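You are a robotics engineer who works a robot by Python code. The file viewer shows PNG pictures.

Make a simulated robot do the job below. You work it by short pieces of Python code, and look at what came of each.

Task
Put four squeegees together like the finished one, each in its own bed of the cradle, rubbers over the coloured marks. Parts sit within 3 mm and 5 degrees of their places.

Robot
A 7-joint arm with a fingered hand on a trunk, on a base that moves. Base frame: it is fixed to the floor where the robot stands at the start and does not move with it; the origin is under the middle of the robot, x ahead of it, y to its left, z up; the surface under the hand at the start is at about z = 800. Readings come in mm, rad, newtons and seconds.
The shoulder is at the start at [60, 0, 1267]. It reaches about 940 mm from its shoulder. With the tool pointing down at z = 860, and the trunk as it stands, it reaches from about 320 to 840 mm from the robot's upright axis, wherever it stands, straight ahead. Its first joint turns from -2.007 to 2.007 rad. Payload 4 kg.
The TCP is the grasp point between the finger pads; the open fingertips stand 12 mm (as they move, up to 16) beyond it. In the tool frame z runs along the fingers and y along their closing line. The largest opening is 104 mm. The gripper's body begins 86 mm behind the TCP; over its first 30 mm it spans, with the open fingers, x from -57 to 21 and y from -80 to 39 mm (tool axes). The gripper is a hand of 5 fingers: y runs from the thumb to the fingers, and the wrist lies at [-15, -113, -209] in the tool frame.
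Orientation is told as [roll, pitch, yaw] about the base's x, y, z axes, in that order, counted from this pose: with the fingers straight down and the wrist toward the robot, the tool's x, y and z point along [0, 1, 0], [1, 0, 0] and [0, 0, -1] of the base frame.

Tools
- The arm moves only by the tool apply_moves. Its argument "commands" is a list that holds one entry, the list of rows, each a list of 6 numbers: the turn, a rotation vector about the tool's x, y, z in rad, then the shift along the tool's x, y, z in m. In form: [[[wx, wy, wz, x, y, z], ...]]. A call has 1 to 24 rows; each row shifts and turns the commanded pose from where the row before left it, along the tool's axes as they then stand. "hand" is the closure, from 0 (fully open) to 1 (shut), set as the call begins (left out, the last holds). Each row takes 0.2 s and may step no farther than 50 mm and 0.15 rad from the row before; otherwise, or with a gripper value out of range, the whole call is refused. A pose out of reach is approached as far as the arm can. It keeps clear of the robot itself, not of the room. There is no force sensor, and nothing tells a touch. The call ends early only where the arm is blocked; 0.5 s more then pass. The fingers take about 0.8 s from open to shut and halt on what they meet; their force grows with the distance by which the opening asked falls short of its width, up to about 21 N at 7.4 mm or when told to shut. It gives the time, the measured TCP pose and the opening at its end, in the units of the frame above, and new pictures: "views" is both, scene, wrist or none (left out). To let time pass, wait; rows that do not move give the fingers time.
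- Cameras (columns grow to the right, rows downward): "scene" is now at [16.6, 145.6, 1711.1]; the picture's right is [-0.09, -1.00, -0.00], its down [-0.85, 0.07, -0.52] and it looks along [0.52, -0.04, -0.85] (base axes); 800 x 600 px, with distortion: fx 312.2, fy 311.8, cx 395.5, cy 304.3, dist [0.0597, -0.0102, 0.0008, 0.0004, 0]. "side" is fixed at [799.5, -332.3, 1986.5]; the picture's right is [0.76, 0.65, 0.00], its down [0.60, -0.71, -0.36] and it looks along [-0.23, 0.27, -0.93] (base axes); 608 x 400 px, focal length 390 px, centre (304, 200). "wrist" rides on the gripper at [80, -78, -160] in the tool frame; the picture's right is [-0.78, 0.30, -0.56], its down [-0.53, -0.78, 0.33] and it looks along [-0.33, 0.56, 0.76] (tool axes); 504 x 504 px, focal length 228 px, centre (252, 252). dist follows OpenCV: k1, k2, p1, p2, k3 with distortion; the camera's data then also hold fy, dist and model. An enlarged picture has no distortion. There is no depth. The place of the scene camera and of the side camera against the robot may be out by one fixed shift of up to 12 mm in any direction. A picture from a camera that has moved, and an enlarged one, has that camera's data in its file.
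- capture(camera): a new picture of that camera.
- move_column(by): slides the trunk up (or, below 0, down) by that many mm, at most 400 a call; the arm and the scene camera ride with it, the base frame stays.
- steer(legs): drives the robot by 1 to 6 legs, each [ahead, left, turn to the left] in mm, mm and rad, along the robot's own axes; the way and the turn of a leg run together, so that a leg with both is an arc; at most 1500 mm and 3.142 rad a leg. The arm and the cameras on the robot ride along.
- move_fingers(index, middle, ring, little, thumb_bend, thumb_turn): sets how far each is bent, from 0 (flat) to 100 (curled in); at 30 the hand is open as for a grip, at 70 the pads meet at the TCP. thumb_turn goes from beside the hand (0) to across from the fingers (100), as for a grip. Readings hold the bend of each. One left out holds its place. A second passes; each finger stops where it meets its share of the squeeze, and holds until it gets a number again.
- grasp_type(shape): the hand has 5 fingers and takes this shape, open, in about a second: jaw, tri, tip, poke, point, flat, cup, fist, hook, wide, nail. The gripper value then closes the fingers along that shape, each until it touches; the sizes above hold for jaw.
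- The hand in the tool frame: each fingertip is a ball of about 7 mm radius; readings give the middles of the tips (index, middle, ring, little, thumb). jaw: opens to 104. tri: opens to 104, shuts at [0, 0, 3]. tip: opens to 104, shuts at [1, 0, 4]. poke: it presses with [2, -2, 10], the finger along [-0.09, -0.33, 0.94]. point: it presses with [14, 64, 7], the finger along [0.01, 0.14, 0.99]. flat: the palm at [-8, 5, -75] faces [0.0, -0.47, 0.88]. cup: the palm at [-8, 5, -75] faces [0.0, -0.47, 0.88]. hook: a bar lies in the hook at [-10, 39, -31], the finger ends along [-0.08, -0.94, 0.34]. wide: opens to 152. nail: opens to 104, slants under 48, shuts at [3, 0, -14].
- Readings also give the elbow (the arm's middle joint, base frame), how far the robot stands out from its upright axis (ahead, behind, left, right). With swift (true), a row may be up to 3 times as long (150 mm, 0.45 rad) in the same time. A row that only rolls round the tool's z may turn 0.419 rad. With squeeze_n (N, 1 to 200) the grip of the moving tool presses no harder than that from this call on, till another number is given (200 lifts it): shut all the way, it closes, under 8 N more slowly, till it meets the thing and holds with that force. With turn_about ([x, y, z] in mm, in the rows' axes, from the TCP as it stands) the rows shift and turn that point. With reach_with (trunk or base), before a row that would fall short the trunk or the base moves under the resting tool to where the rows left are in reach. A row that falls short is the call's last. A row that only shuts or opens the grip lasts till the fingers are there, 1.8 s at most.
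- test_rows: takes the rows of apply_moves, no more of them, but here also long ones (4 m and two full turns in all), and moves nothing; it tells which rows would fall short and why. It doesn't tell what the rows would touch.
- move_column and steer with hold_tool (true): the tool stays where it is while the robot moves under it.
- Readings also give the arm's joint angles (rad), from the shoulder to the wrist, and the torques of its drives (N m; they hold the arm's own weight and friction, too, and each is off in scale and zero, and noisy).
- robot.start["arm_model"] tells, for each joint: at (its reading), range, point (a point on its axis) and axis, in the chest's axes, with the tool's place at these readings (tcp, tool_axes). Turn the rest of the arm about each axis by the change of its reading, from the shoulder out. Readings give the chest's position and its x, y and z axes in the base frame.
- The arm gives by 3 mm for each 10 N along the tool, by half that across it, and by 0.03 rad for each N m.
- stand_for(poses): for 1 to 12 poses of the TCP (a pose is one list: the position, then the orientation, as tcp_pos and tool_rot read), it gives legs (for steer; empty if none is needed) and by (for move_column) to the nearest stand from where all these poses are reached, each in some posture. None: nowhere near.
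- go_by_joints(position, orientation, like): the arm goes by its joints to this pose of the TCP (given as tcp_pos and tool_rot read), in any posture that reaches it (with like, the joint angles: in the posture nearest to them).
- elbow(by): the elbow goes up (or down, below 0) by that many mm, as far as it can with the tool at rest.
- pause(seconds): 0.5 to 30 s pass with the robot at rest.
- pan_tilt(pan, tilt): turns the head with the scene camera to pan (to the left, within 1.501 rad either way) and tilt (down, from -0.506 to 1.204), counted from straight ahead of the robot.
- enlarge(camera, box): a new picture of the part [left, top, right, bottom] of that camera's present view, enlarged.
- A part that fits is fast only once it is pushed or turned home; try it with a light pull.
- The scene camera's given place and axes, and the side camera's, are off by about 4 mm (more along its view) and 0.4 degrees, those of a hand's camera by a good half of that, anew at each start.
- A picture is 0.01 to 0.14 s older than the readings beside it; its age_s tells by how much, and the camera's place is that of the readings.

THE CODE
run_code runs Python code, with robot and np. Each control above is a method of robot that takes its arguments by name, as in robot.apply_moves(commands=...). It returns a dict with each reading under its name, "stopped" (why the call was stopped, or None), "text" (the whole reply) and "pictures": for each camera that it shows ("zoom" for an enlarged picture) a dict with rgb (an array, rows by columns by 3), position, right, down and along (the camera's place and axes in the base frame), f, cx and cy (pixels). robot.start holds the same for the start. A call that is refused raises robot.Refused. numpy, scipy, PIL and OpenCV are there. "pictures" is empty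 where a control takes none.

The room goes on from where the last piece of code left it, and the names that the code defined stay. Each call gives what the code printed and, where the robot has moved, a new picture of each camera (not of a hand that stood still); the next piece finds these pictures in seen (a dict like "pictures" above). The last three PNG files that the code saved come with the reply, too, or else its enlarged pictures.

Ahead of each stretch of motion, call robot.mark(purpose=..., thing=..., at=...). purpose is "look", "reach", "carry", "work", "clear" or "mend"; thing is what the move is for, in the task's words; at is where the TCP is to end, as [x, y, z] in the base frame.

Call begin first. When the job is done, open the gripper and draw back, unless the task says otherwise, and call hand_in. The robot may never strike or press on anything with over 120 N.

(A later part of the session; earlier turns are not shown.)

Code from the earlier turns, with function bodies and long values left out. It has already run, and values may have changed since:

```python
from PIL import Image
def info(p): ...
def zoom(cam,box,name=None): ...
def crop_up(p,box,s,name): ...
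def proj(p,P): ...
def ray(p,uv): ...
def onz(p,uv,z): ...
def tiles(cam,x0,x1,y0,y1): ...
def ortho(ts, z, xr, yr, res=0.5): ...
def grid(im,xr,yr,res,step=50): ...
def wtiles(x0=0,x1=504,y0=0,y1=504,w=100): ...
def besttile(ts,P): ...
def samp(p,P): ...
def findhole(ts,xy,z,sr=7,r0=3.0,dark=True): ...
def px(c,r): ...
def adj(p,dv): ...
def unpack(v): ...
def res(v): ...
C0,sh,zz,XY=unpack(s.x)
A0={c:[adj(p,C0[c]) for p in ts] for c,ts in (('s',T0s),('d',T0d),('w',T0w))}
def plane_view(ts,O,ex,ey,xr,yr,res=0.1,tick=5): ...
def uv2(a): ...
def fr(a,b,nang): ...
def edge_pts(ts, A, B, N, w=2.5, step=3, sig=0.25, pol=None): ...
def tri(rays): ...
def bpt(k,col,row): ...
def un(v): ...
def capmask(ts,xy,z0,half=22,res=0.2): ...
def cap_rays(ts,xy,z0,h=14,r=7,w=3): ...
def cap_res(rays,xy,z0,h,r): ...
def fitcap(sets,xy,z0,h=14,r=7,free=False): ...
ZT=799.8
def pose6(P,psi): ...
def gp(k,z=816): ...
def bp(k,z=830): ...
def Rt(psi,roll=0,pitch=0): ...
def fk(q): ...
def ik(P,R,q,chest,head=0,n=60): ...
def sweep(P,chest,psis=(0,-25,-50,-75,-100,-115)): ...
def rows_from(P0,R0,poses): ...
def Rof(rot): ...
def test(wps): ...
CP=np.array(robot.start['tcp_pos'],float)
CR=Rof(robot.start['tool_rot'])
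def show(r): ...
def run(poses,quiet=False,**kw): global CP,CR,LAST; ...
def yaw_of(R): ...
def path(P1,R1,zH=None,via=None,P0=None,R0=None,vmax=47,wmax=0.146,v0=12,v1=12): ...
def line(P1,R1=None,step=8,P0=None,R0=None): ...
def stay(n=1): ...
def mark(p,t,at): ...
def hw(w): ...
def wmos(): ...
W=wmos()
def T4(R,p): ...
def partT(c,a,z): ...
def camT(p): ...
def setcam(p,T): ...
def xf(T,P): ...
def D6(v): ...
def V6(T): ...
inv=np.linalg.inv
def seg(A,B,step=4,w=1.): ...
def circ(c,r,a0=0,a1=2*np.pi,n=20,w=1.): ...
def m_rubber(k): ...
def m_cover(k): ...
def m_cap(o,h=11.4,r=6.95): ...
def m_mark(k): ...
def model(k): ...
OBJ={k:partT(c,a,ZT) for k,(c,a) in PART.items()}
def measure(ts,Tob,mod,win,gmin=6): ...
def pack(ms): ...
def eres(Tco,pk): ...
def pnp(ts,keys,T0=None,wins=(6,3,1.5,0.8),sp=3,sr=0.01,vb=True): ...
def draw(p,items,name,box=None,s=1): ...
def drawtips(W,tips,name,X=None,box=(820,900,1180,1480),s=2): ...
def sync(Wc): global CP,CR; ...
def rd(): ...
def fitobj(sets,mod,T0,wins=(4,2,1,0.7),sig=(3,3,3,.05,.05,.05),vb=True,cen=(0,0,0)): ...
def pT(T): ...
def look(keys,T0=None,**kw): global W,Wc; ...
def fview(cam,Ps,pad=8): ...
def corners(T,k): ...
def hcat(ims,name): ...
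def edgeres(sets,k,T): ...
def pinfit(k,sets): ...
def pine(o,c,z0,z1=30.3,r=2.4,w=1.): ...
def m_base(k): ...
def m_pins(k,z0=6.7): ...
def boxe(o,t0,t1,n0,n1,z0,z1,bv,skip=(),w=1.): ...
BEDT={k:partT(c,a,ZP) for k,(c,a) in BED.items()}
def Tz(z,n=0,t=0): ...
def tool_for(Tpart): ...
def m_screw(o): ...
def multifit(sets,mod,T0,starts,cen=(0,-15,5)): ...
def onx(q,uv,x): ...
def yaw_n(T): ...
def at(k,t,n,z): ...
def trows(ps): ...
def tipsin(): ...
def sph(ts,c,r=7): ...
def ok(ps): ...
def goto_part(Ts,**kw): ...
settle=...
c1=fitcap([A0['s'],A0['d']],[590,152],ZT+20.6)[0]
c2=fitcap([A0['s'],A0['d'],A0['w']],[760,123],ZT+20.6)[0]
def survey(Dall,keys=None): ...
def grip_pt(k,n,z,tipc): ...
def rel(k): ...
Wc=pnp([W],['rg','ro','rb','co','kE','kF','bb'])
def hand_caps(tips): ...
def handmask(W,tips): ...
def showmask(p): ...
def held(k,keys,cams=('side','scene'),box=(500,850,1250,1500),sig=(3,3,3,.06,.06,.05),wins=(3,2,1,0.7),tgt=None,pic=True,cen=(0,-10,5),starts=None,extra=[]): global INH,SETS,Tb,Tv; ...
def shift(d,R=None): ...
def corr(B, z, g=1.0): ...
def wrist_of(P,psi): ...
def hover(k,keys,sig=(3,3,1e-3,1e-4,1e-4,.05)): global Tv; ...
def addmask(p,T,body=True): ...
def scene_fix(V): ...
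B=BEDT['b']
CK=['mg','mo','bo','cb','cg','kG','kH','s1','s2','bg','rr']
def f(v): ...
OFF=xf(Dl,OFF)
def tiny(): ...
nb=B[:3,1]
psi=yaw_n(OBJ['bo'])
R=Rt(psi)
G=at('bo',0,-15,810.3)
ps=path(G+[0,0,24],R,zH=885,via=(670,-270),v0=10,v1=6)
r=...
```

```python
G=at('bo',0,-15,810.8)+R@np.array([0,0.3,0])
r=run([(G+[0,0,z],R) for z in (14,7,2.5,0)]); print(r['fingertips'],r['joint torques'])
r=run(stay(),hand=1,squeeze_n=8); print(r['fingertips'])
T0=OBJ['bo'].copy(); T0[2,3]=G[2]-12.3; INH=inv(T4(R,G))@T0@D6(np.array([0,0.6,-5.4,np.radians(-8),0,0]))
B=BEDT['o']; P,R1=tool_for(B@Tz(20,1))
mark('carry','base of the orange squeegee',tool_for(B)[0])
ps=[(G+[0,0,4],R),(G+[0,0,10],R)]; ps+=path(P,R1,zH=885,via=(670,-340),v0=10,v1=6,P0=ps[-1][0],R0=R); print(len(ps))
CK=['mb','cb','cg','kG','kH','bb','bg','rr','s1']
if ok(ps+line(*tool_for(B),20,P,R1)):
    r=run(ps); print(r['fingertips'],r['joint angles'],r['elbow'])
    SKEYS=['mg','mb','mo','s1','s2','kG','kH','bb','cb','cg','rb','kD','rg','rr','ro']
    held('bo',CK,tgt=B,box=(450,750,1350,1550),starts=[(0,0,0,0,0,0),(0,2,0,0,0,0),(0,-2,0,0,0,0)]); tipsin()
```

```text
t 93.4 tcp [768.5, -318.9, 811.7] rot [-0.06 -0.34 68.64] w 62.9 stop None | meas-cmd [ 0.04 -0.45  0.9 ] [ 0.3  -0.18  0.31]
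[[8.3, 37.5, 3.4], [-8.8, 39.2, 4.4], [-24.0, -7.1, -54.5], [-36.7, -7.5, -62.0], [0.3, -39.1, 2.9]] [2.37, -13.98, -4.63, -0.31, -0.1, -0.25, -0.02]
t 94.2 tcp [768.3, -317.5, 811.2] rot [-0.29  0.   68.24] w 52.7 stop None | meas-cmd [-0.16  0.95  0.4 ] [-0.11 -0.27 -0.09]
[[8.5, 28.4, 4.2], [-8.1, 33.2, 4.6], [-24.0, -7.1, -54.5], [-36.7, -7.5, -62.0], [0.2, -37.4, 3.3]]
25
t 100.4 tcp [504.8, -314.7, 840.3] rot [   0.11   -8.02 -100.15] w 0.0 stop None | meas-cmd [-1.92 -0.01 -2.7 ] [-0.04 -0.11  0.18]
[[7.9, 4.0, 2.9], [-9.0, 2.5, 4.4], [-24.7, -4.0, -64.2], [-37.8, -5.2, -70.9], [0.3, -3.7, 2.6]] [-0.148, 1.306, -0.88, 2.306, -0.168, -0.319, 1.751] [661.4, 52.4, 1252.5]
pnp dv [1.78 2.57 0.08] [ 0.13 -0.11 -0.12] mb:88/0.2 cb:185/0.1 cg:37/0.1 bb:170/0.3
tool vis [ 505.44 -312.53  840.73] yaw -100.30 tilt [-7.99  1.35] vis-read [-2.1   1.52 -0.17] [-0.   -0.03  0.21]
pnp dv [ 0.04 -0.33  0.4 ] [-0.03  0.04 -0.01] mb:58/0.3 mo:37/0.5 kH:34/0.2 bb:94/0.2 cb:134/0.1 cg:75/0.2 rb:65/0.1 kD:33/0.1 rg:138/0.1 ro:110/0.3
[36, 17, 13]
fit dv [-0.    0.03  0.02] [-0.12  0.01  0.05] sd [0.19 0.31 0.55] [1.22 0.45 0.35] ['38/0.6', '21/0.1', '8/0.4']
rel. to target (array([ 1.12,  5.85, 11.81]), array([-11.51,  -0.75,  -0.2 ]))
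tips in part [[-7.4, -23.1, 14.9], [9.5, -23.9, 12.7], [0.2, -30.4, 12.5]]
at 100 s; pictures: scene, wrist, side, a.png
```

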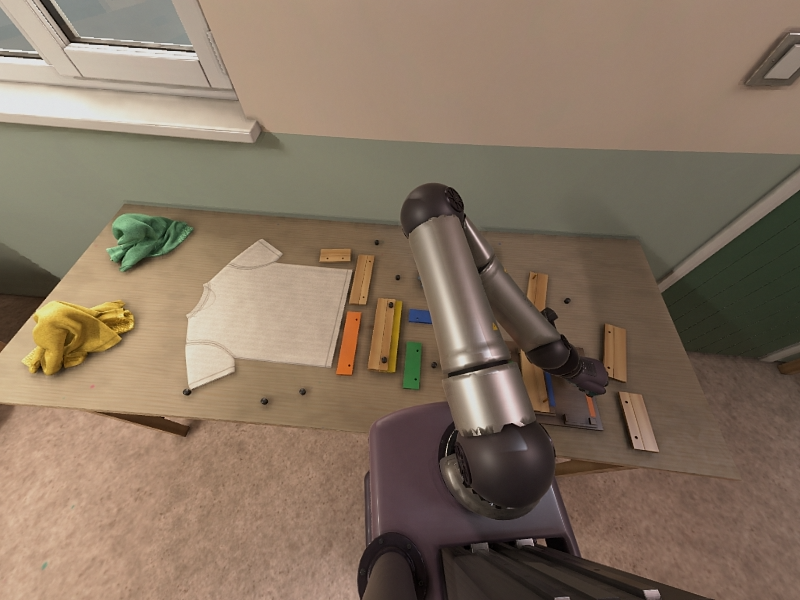

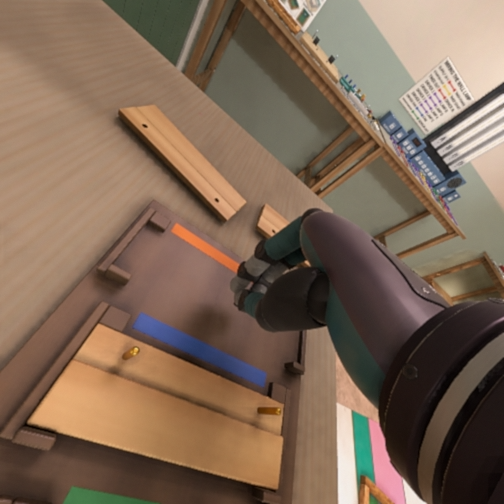

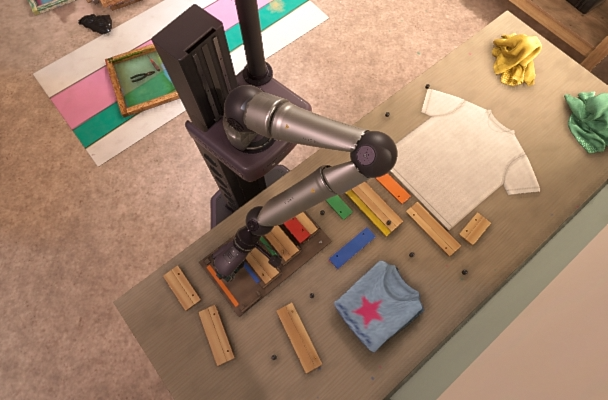

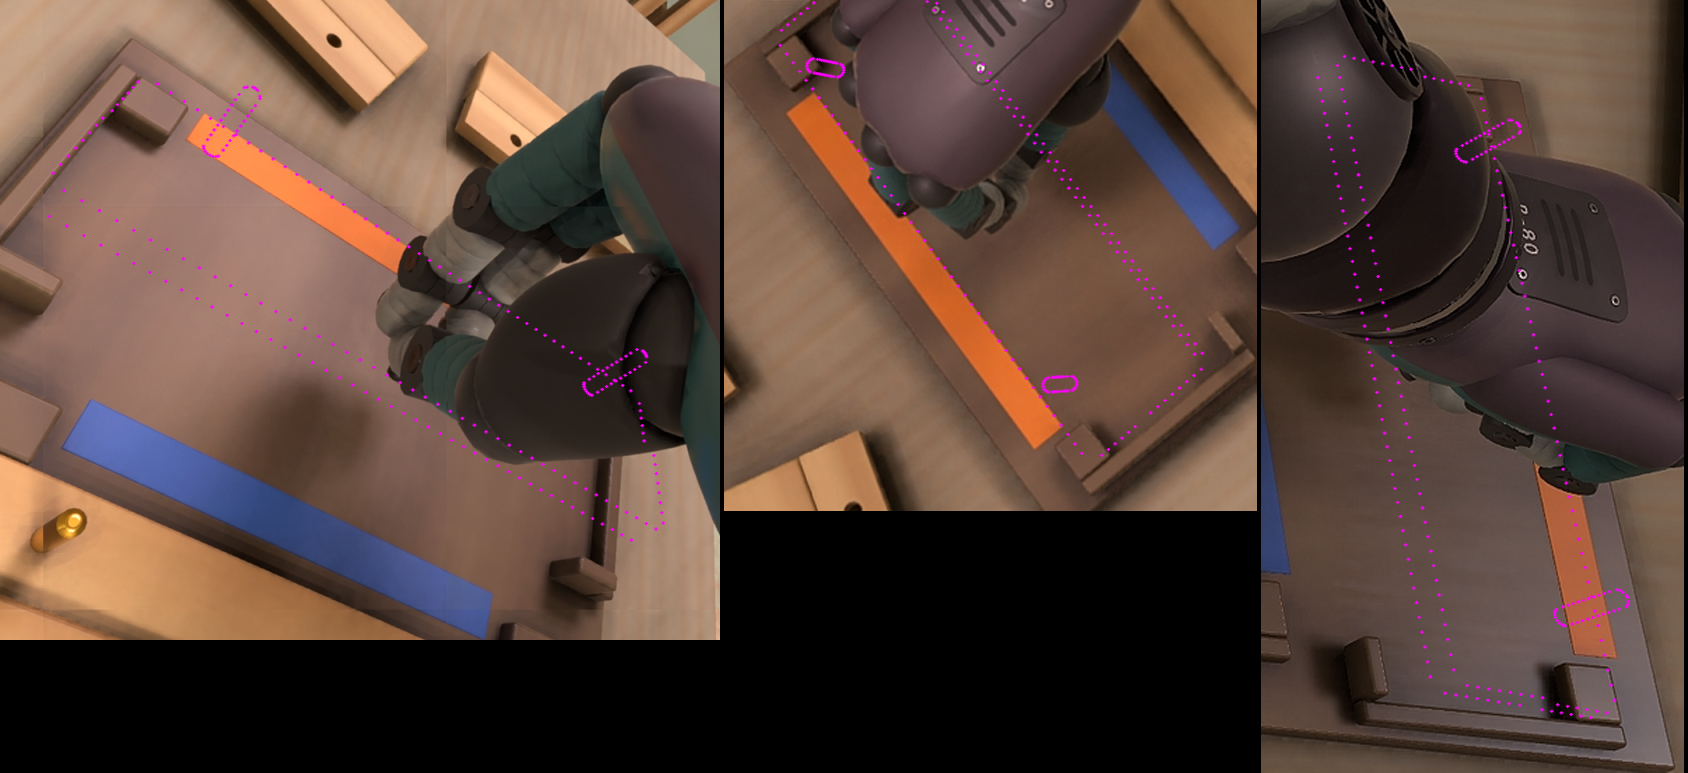

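```python
D=fview('side',corners(OBJ['bo'],'bo')); T=fitobj([D],model('bo'),OBJ['bo'],wins=(6,4,2,1,.7),sig=(5,5,1e-3,1e-4,1e-4,.1)); OBJ['bo']=T
sync(Wc); psi=yaw_n(OBJ['bo']); R=Rt(psi); G=at('bo',0,-15,797)-R@np.array([1.5,0,0])
mark('mend','base of the orange squeegee',G)
LAST=robot.grasp_type(shape='nail')
ps=path(G+[0,0,22],R,zH=875,via=(670,-340),v0=14,v1=6); print(len(ps))
if ok(ps+line(G,R,30,*ps[-1])):
    r=run(ps,hand=hw(59)); print(r['fingertips'],r['joint angles'])
    hover('bo',['kG','rb','kD','rg','ro','co','rr','bg','s1','kE','kH','bb'])
    hcat([np.array(Image.open('a.png')),drawtips(W,np.array(LAST['fingertips'])+OFF,None,box=(800,850,1250,1500),s=1)],'a.png')
```

```text
fit dv [ 0.41  0.12 -0.  ] [-0.   -0.   -0.93] sd [0.15 0.08 0.  ] [0.01 0.01 0.08] ['150/0.1']
22
t 106.4 tcp [772.8, -323.7, 821.1] rot [-0.06 -0.06 67.27] w 59.5 stop None | meas-cmd [ 2.87 -4.45  2.1 ] [ 0.03 -0.07 -0.13]
[[0.1, 37.0, -6.1], [-7.9, -4.1, -47.8], [-24.5, -7.5, -56.6], [-36.2, -7.7, -62.3], [-0.3, -37.6, -5.5]] [0.344, 1.593, -1.187, 1.019, -1.379, -1.763, 0.611]
pnp dv [ 2.08 -0.08  1.08] [ 0.05 -0.13 -0.2 ] kG:34/0.3 rb:154/0.3 co:189/0.2 rr:8/0.0 bg:23/0.3 s1:24/0.3 kE:23/0.9 kH:32/0.2 bb:9/0.5
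tool vis [ 771.7  -323.58  821.33] yaw 67.03 tilt [ 0.04 -0.26] vis-read [1.99 0.59 0.23] [-0.08  0.04  0.22]
fit dv [-0.12 -0.16 -0.  ] [-0.   -0.    0.02] sd [0.06 0.1  0.  ] [0.01 0.01 0.11] ['133/0.3']
tips in bo [[4.6, 19.0, 27.7], [12.1, -22.2, 69.3], [4.5, -55.5, 26.9]] dyaw -0.37
at 106 s; pictures: scene, wrist, side, a.png
```

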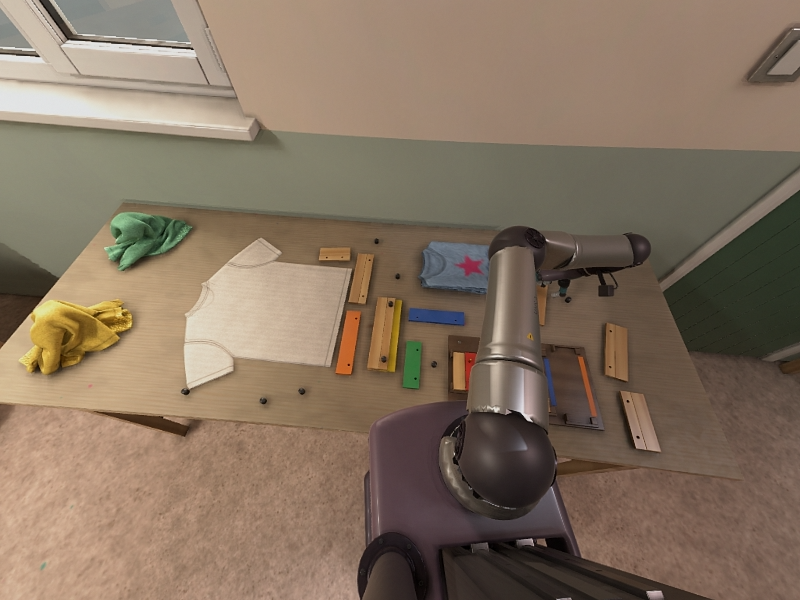

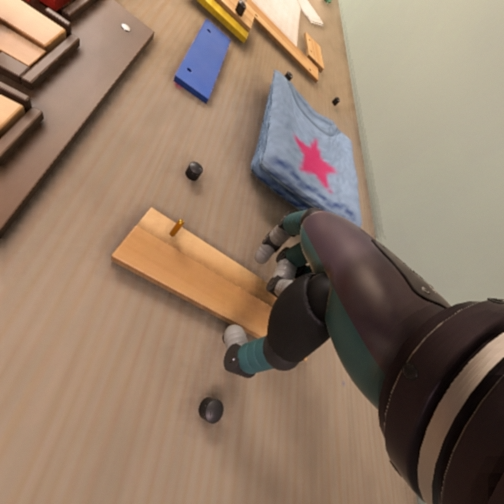

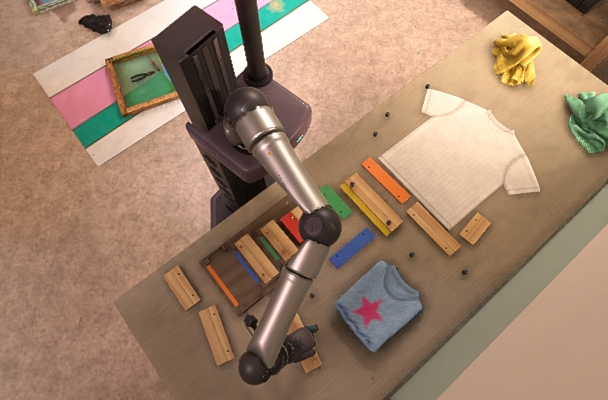

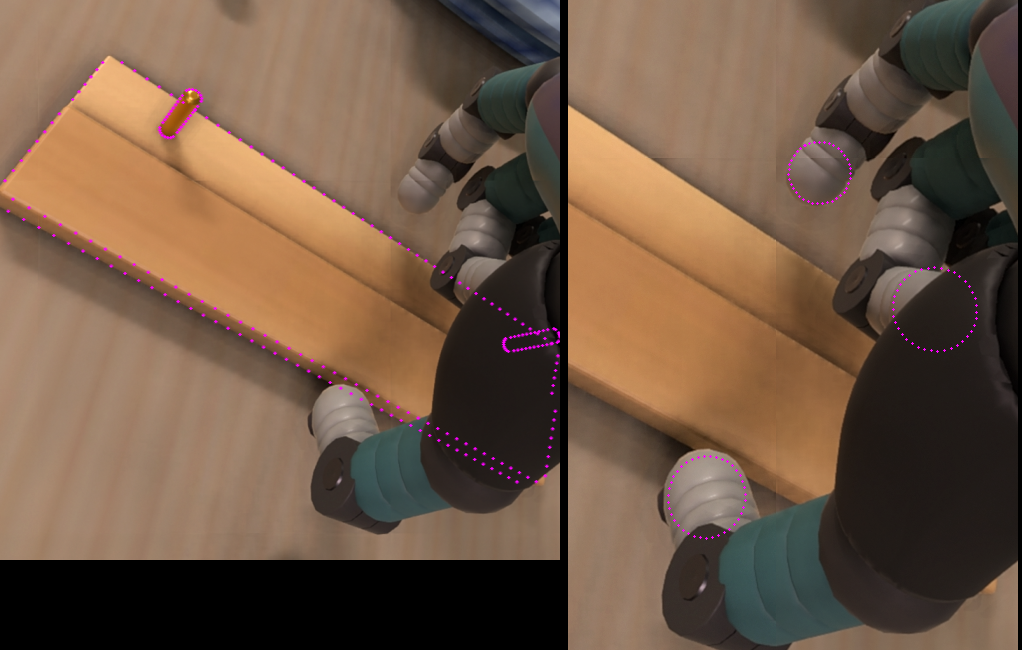

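```python
def tipmid(): t=np.array(LAST['fingertips']); return (t[0]+t[4])/2+OFF
G=at('bo',0,-15,809)-R@np.array([1.2,0.1,0])
r=run([(G+[0,0,6],R),(G,R)]+[(G,R)]*2,hand=hw(54)); print(r['fingertips'])
hover('bo',['kG','rb','kD','rg','ro','co','rr','bg','s1','kE','kH','bb'])
hcat([drawtips(W,np.array(LAST['fingertips'])+OFF,None,box=(800,850,1250,1500),s=1)],'a.png')
```

```text
t 108.2 tcp [768.9, -318.5, 807.9] rot [-0.11 -0.17 67.72] w 54.1 stop None | meas-cmd [-0.71  0.73 -1.1 ] [ 0.12 -0.17  0.32]
[[0.2, 33.5, -9.9], [-8.8, -4.2, -47.3], [-25.2, -6.9, -55.1], [-36.2, -7.7, -62.3], [0.9, -35.3, -10.4]]
pnp dv [ 2.37 -1.5   0.77] [ 0.06 -0.04 -0.14] kG:34/0.2 rb:154/0.3 co:181/0.1 bg:20/0.4 s1:24/0.3 kE:18/0.7 kH:33/0.1 bb:7/0.7
tool vis [ 770.63 -318.11  808.22] yaw 67.47 tilt [ 0.07 -0.21] vis-read [2.   1.83 1.24] [-0.03 -0.02  0.16]
fit dv [-0.43  1.3  -0.  ] [-0.  -0.   0.7] sd [0.05 0.11 0.  ] [0.01 0.01 0.12] ['123/0.3']
MOVED?
tips in bo [[1.7, 18.9, 18.4], [10.2, -19.0, 55.7], [0.3, -49.9, 18.7]] dyaw -0.63
at 108 s; pictures: scene, wrist, side, a.png
```

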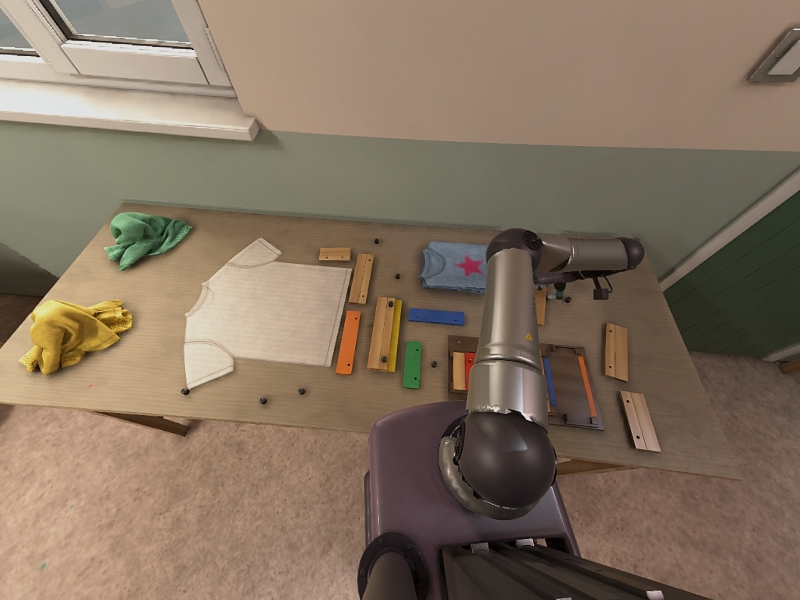

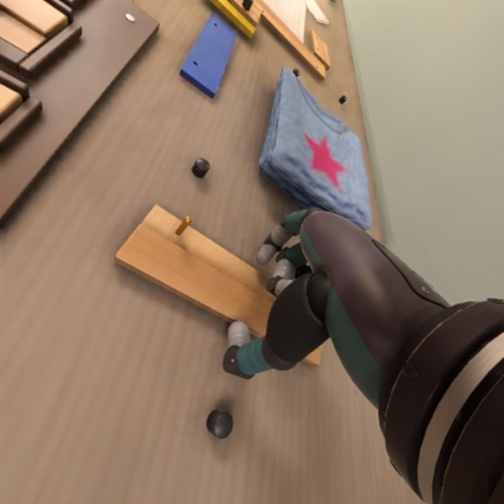

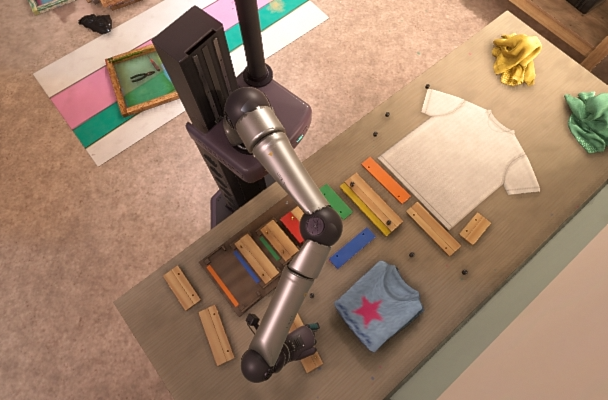

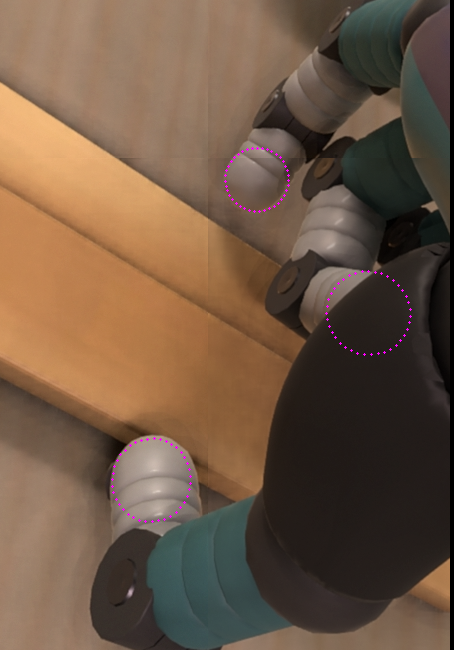

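```python
G=CP+np.array([0,0,-9.6])+OBJ['bo'][:3,:3]@np.array([-0.8,0.3,0]); R=CR
r=run([(G+[0,0,4.5],R),(G,R)]); print(r['fingertips'][::4],r['joint torques'])
G2=G+[0,0,-3]
r=run([(G2,R),(G2,R),(G2,R),(G2,R)],hand=1,squeeze_n=8); print(r['fingertips'][::4],r['joint torques'])
mark('carry','base of the orange squeegee',bp('o',805))
if r['gripper_width']>44:
    r=run([(G2+[0,0,z],R) for z in (5,12,20,27)]); print(r['fingertips'][::4])
Tv=look(['kG','rb','kD','rg','ro','co','rr','bg','s1','kE','kH','bb']); T0=OBJ['bo'].copy(); T0[2,3]=Tv[2,3]+4
SETS=[Wc,[addmask(p,Tv) for p in fview('side',corners(T0,'bo'))]]
Tb=multifit(SETS,model('bo'),T0,[(0,0,z,rx,ry,0) for z in (0,-3) for rx in (0,-0.08) for ry in (-.03,.03)]); INH=inv(Tv)@Tb; print(pT(inv(T0)@Tb)); tipsin()
hcat([draw(Wc[0],[(Tb,model('bo'))],None,box=(400,750,1350,1550),s=0.7),draw(SETS[1][0],[(Tb,model('bo'))],None,s=1.3)],'a.png')
```

```text
t 109.1 tcp [770.6, -315.8, 799.2] rot [-0.11 -0.17 67.72] w 54.1 stop None | meas-cmd [0.6  1.73 0.58] [0.05 0.04 0.25]
[[0.2, 33.5, -9.9], [0.9, -35.3, -10.4]] [1.88, -15.85, -6.26, -1.06, 0.33, -0.6, 0.01]
t 110.5 tcp [767.7, -318.2, 795.9] rot [ 0.   -0.17 67.55] w 50.9 stop None | meas-cmd [-2.3  -0.67  0.28] [0.09 0.15 0.08]
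[[0.3, 29.0, -11.7], [-0.3, -31.9, -11.8]] [1.65, -15.03, -6.29, -0.95, 0.16, -0.4, 0.07]
t 111.8 tcp [768.7, -317.2, 821.0] rot [-0.11 -0.11 67.67] w 51.0 stop None | meas-cmd [-1.3   0.33 -1.62] [-0.    0.06  0.19]
[[0.3, 29.0, -11.7], [0.1, -31.6, -11.4]]
pnp dv [1.58 0.68 0.54] [ 0.04 -0.03 -0.17] kG:34/0.3 rb:154/0.3 co:194/0.2 rr:20/0.2 bg:27/0.3 s1:24/0.3 kE:21/0.7 kH:32/0.2 bb:10/0.4
tool vis [ 768.81 -316.08  821.88] yaw 67.46 tilt [ 0.04 -0.25] vis-read [ 1.72 -0.34  0.26] [-0.06 -0.04  0.16]
[88, 88, 88, 88, 88, 88, 88, 88]
(array([-0.17,  1.57, -4.43]), array([-4.93, -1.79, -0.12]))
tips in part [[-0.3, 12.9, 13.4], [10.2, -22.9, 57.6], [-0.7, -47.4, 7.7]]
at 112 s; pictures: scene, wrist, side, a.png
```

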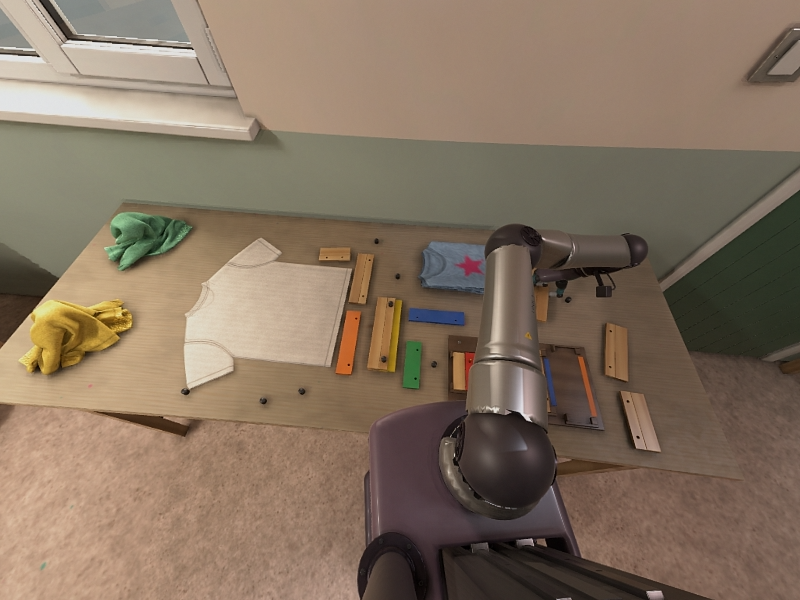

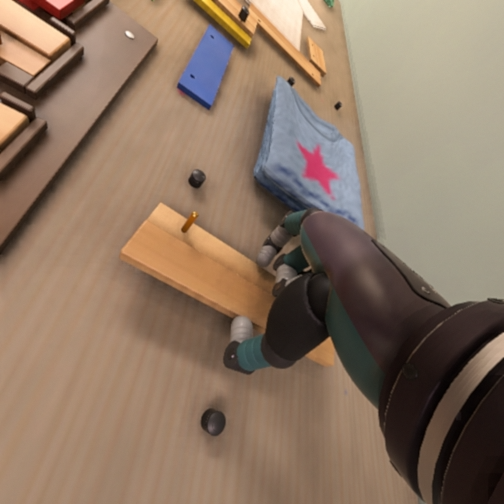

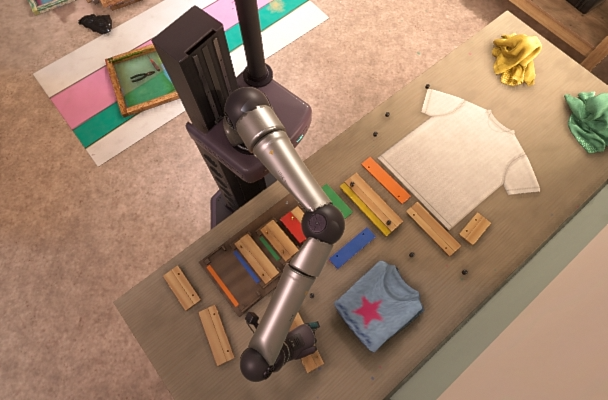

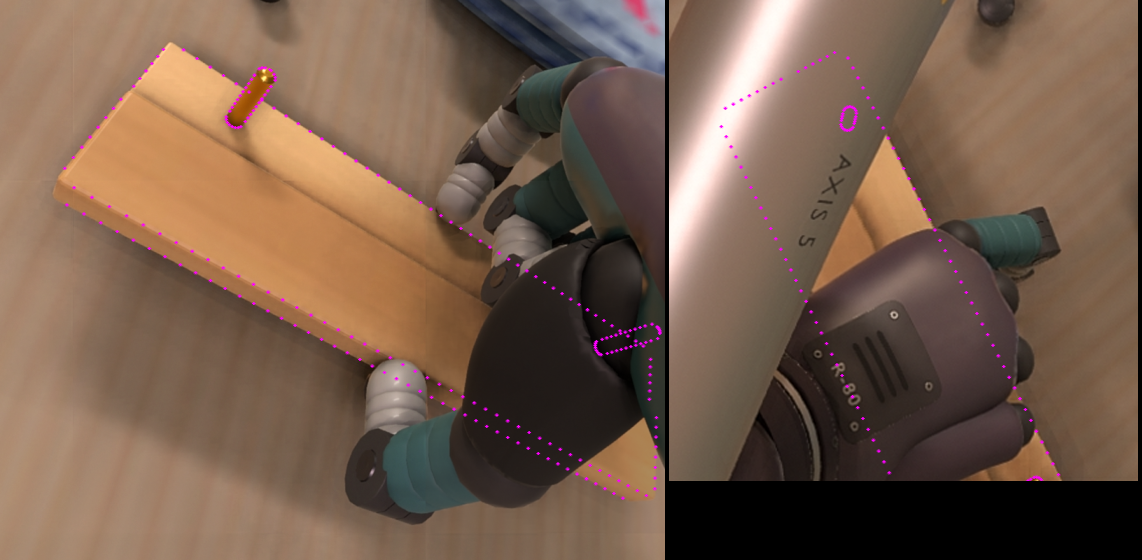

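```python
sync(Wc); B=BEDT['o']; P,R1=tool_for(B@Tz(21,1))
ps=path(P,R1,zH=865,via=(660,-335),v0=12,v1=6); print(len(ps))
if ok(ps+line(*tool_for(B),20,P,R1)):
    r=run(ps); print(r['fingertips'][::4],r['joint angles'],r['elbow'])
    held('bo',CK,tgt=B,box=(400,750,1350,1550),starts=[(0,0,0,0,y,0) for y in (-.03,0,.03)]); tipsin()
```

```text
22
t 117.2 tcp [506.1, -318.8, 831.4] rot [   1.43   -5.33 -100.5 ] w 50.6 stop None | meas-cmd [-0.48 -1.83  3.69] [-0.23  0.24  0.33]
[[0.3, 29.0, -11.7], [1.3, -30.0, -12.8]] [-0.093, 1.285, -0.887, 2.292, -0.298, -0.351, 1.836] [665.5, 36.2, 1252.7]
pnp dv [ 1.28  3.08 -1.95] [ 0.11 -0.06 -0.14] mb:61/0.2 cb:185/0.1 cg:33/0.1 bb:166/0.2
tool vis [ 506.79 -316.78  830.45] yaw -100.73 tilt [-5.49 -0.28] vis-read [-1.2   3.2   0.87] [-0.    0.02  0.19]
pnp dv [ 0.03 -0.47  0.49] [-0.04  0.04 -0.02] mb:58/0.3 mo:17/0.3 kH:34/0.2 bb:83/0.2 cb:136/0.1 cg:70/0.3 rb:79/0.1 kD:33/0.1 rg:138/0.1 ro:113/0.3
[166, 166, 166]
fit dv [ 0. -0. -0.] [-0. -0.  0.] sd [0.05 0.11 0.22] [0.33 0.14 0.08] ['115/0.1', '92/0.0', '112/0.1']
rel. to target (array([-0.34,  0.93, 23.77]), array([ 0.02, -0.36, -1.  ]))
tips in part [[-0.4, 12.7, 13.5], [10.8, -23.2, 57.5], [-0.8, -46.2, 9.1]]
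at 117 s; pictures: scene, wrist, side, a.png
```

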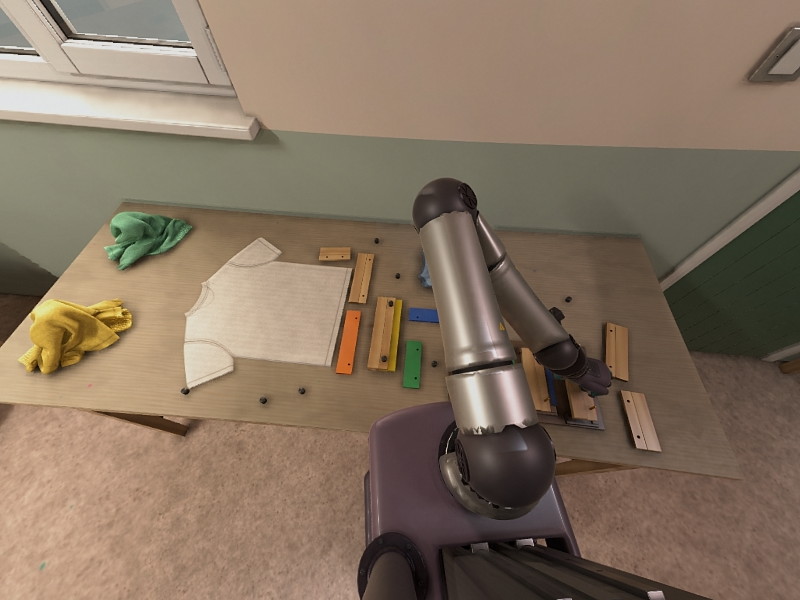

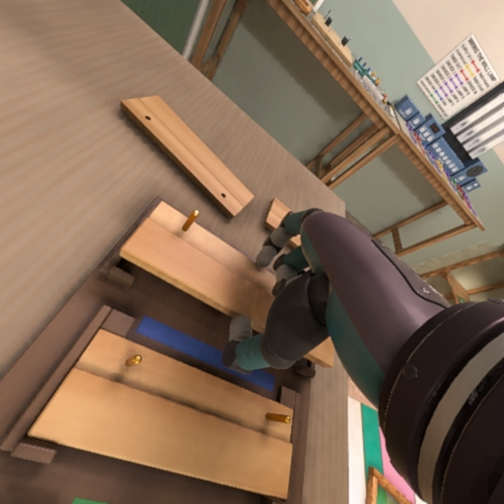

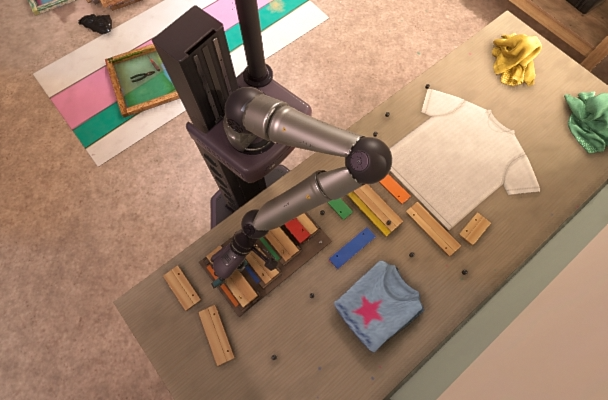

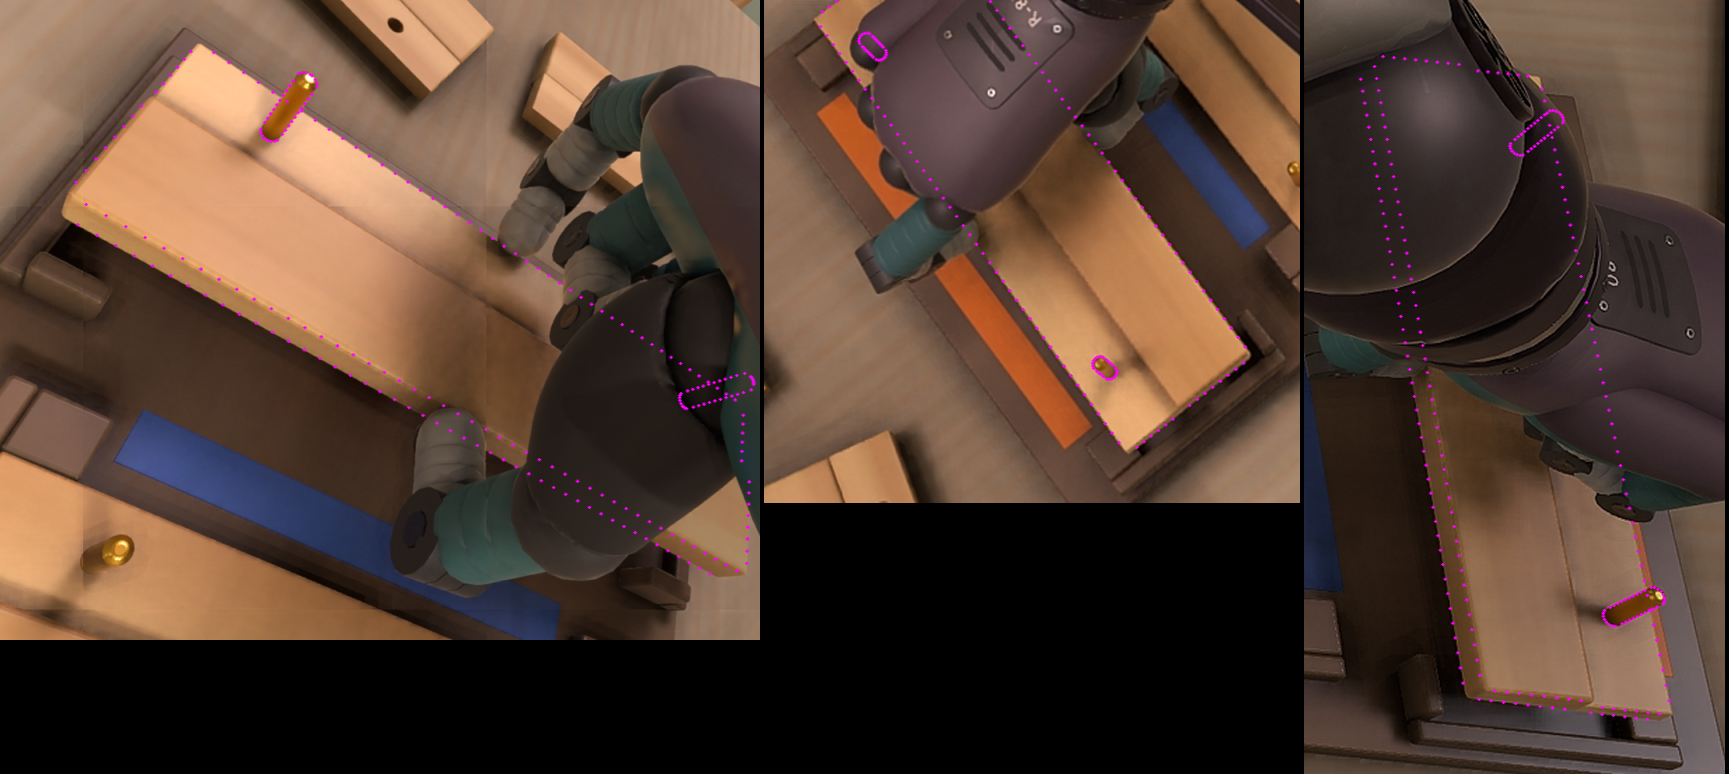

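```python
r=goto_part([B@Tz(19,1.1),B@Tz(14,1.1),B@Tz(9.5,1.1)])
held('bo',CK,tgt=B,pic=False); tiny()
```

```text
t 118.2 tcp [507.0, -318.2, 815.6] rot [  1.66  -5.33 -99.52] w 50.6 stop None | meas-cmd [ 0.83 -1.36 -0.58] [-0.   -0.    0.25]
pnp dv [0.64 1.68 0.08] [ 0.2  -0.07 -0.14] mb:61/0.3 cb:184/0.1 cg:28/0.1 bb:160/0.2
tool vis [ 506.77 -317.16  815.64] yaw -99.75 tilt [-5.53 -0.79] vis-read [-0.87  0.68 -0.3 ] [-0.08 -0.    0.24]
pnp dv [ 0.03 -0.53  0.44] [-0.03  0.05 -0.01] mb:45/0.3 mo:21/0.3 kH:34/0.2 bb:86/0.2 cb:158/0.1 cg:75/0.2 rb:77/0.1 kD:33/0.1 rg:138/0.1 ro:113/0.3
fit dv [ 0.   -0.05  0.07] [-0.04  0.06  0.02] sd [0.05 0.12 0.22] [0.33 0.14 0.09] ['115/0.1', '95/0.1', '104/0.1']
rel. to target (array([-0.66,  1.25,  9.02]), array([-0.05,  0.12,  0.04]))
at 118 s; pictures: scene, wrist, side, a.png
```

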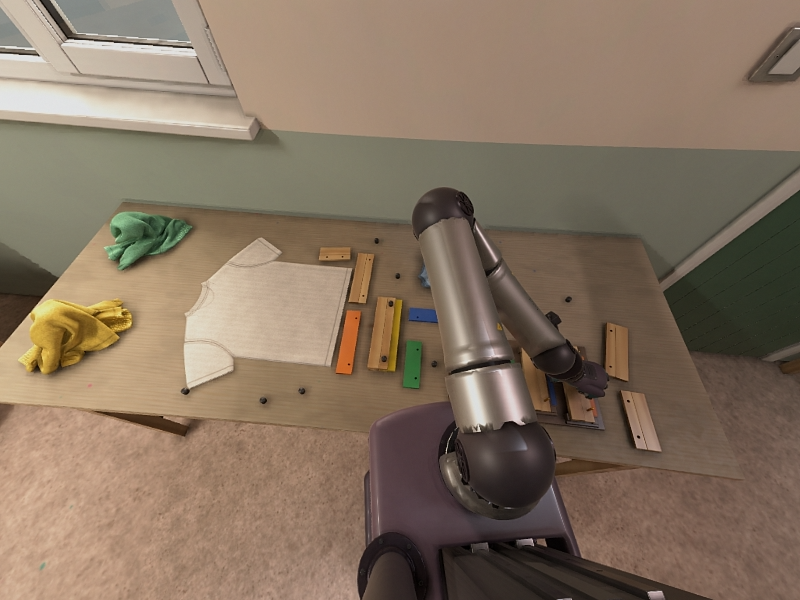

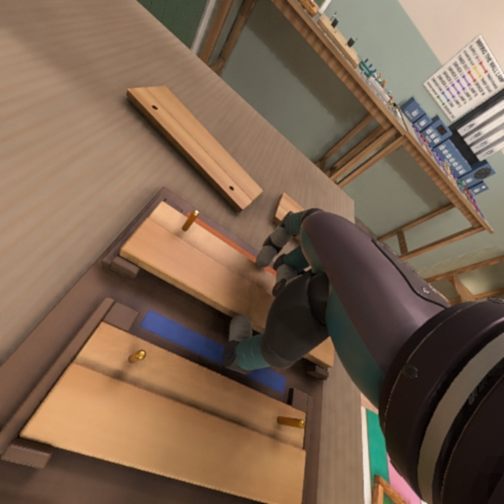

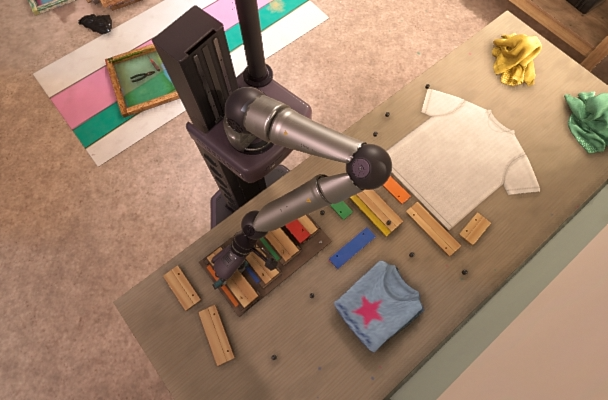

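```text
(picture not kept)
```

```python
d=B[:3,:3]@np.array([0.5,-1.8,0])
r=run([shift(d+[0,0,-0.4]),shift(d+[0,0,-1.2]),shift(d+[0,0,-3.5]),shift(d+[0,0,-6.5])])
held('bo',CK,tgt=B,pic=False,starts=[(0,0,0,0,y,0) for y in (-.04,0,.04)]); tipsin(); tiny()
```

```text
t 119.4 tcp [505.2, -317.4, 807.6] rot [  1.78  -5.16 -99.69] w 50.6 stop None | meas-cmd [-1.4  -2.1  -1.54] [ 0.15 -0.09  0.07]
pnp dv [ 0.92  2.35 -1.09] [ 0.07 -0.02 -0.09] mb:55/0.3 cb:185/0.1 cg:29/0.1 bb:155/0.3
tool vis [ 506.4  -315.43  808.94] yaw -99.78 tilt [-5.52 -0.85] vis-read [-1.15  2.22  0.36] [-0.01  0.02  0.11]
pnp dv [-0.02 -0.28  0.56] [-0.02  0.05 -0.01] mb:42/0.2 mo:29/0.6 kH:34/0.2 bb:82/0.2 cb:176/0.1 cg:75/0.2 rb:76/0.1 kD:32/0.1 rg:138/0.1 ro:113/0.3
[168, 168, 168]
fit dv [ 0. -0.  0.] [-0.01 -0.   -0.  ] sd [0.05 0.12 0.22] [0.34 0.14 0.09] ['116/0.1', '97/0.1', '111/0.2']
rel. to target (array([-0.  , -0.36,  2.33]), array([-0.03,  0.22,  0.07]))
tips in part [[-0.4, 12.7, 13.4], [10.7, -23.1, 57.5], [-0.9, -46.2, 9.0]]
at 119 s; pictures: scene, wrist, side, a.png
```

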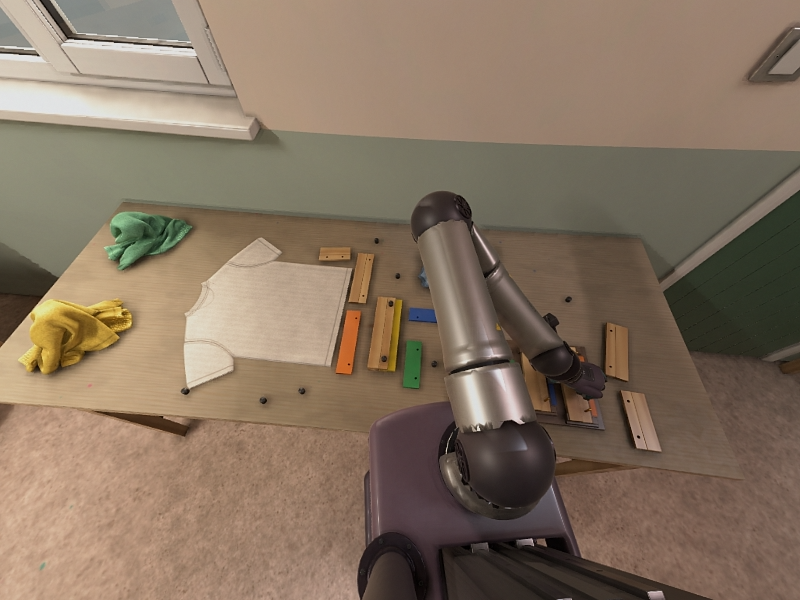

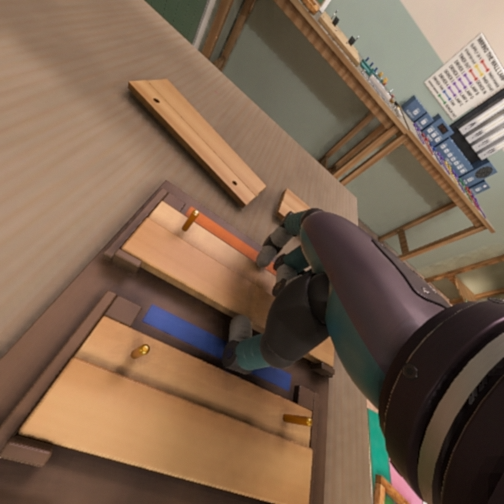

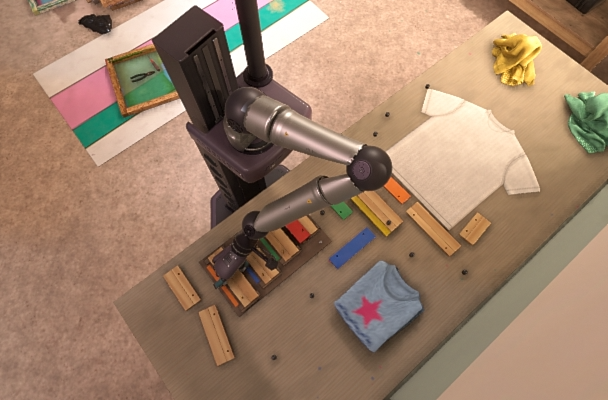

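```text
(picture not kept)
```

```python
Dall=[adj(p,C0['d']) for p in tiles('side',140,520,70,400)]
OBJ['ry']=fitobj([A0['s'],A0['d'],A0['w']],lambda o:boxe(o,-112.5,112.5,-10,31,0,7,.1,('n0',)),partT(*fr(c1,c2,-100),ZT+6.8),wins=(1.5,.7),sig=(1,1,1e-3,1e-4,1e-4,.01))
for k in ('rg','ro','rb','co'):
    print(k,'yellow edge',xf(inv(OBJ[k])@OBJ['ry'],[[112.5,31,7],[-112.5,31,7]]).round(1).tolist(),'back',xf(inv(OBJ[k])@OBJ['ry'],[[112.5,-41,14],[-112.5,-41,14]]).round(1).tolist(),'capD',xf(inv(OBJ[k]),OBJ['kD'][:3,3]).round(1))
ims=[plane_view(Dall,OBJ[k][:3,3]+[0,0,3],OBJ[k][:3,0],OBJ[k][:3,1],(-100,100),(-75,85),0.3,10) for k in ('rg','ro','co','cr')]
Image.fromarray(np.vstack([np.hstack(ims[:2]),np.hstack(ims[2:])])).save('a.png')
```

```text
fit dv [-0.58 -0.38  0.  ] [ 0.    0.   -0.03] sd [0.25 0.12 0.  ] [0.01 0.01 0.11] ['85/0.1', '110/0.3', '114/0.5']
rg yellow edge [[-33.2, 55.4, 13.8], [191.8, 55.6, 13.8]] back [[-33.2, 127.4, 20.8], [191.8, 127.6, 20.8]] capD [  3.9 -46.6   0. ]
ro yellow edge [[-86.4, -122.7, 13.8], [138.6, -127.9, 13.8]] back [[-84.7, -50.7, 20.8], [140.2, -55.9, 20.8]] capD [ -51.8 -225.6    0. ]
rb yellow edge [[-104.5, -173.5, 13.8], [-104.4, 51.5, 13.8]] back [[-176.5, -173.5, 20.8], [-176.4, 51.5, 20.8]] capD [  -2.4 -136.6    0. ]
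co yellow edge [[300.0, 117.9, 13.8], [75.0, 117.6, 13.8]] back [[300.1, 45.9, 20.8], [75.1, 45.6, 20.8]] capD [262.9 220.    0. ]
at 119 s; pictures: a.png
```

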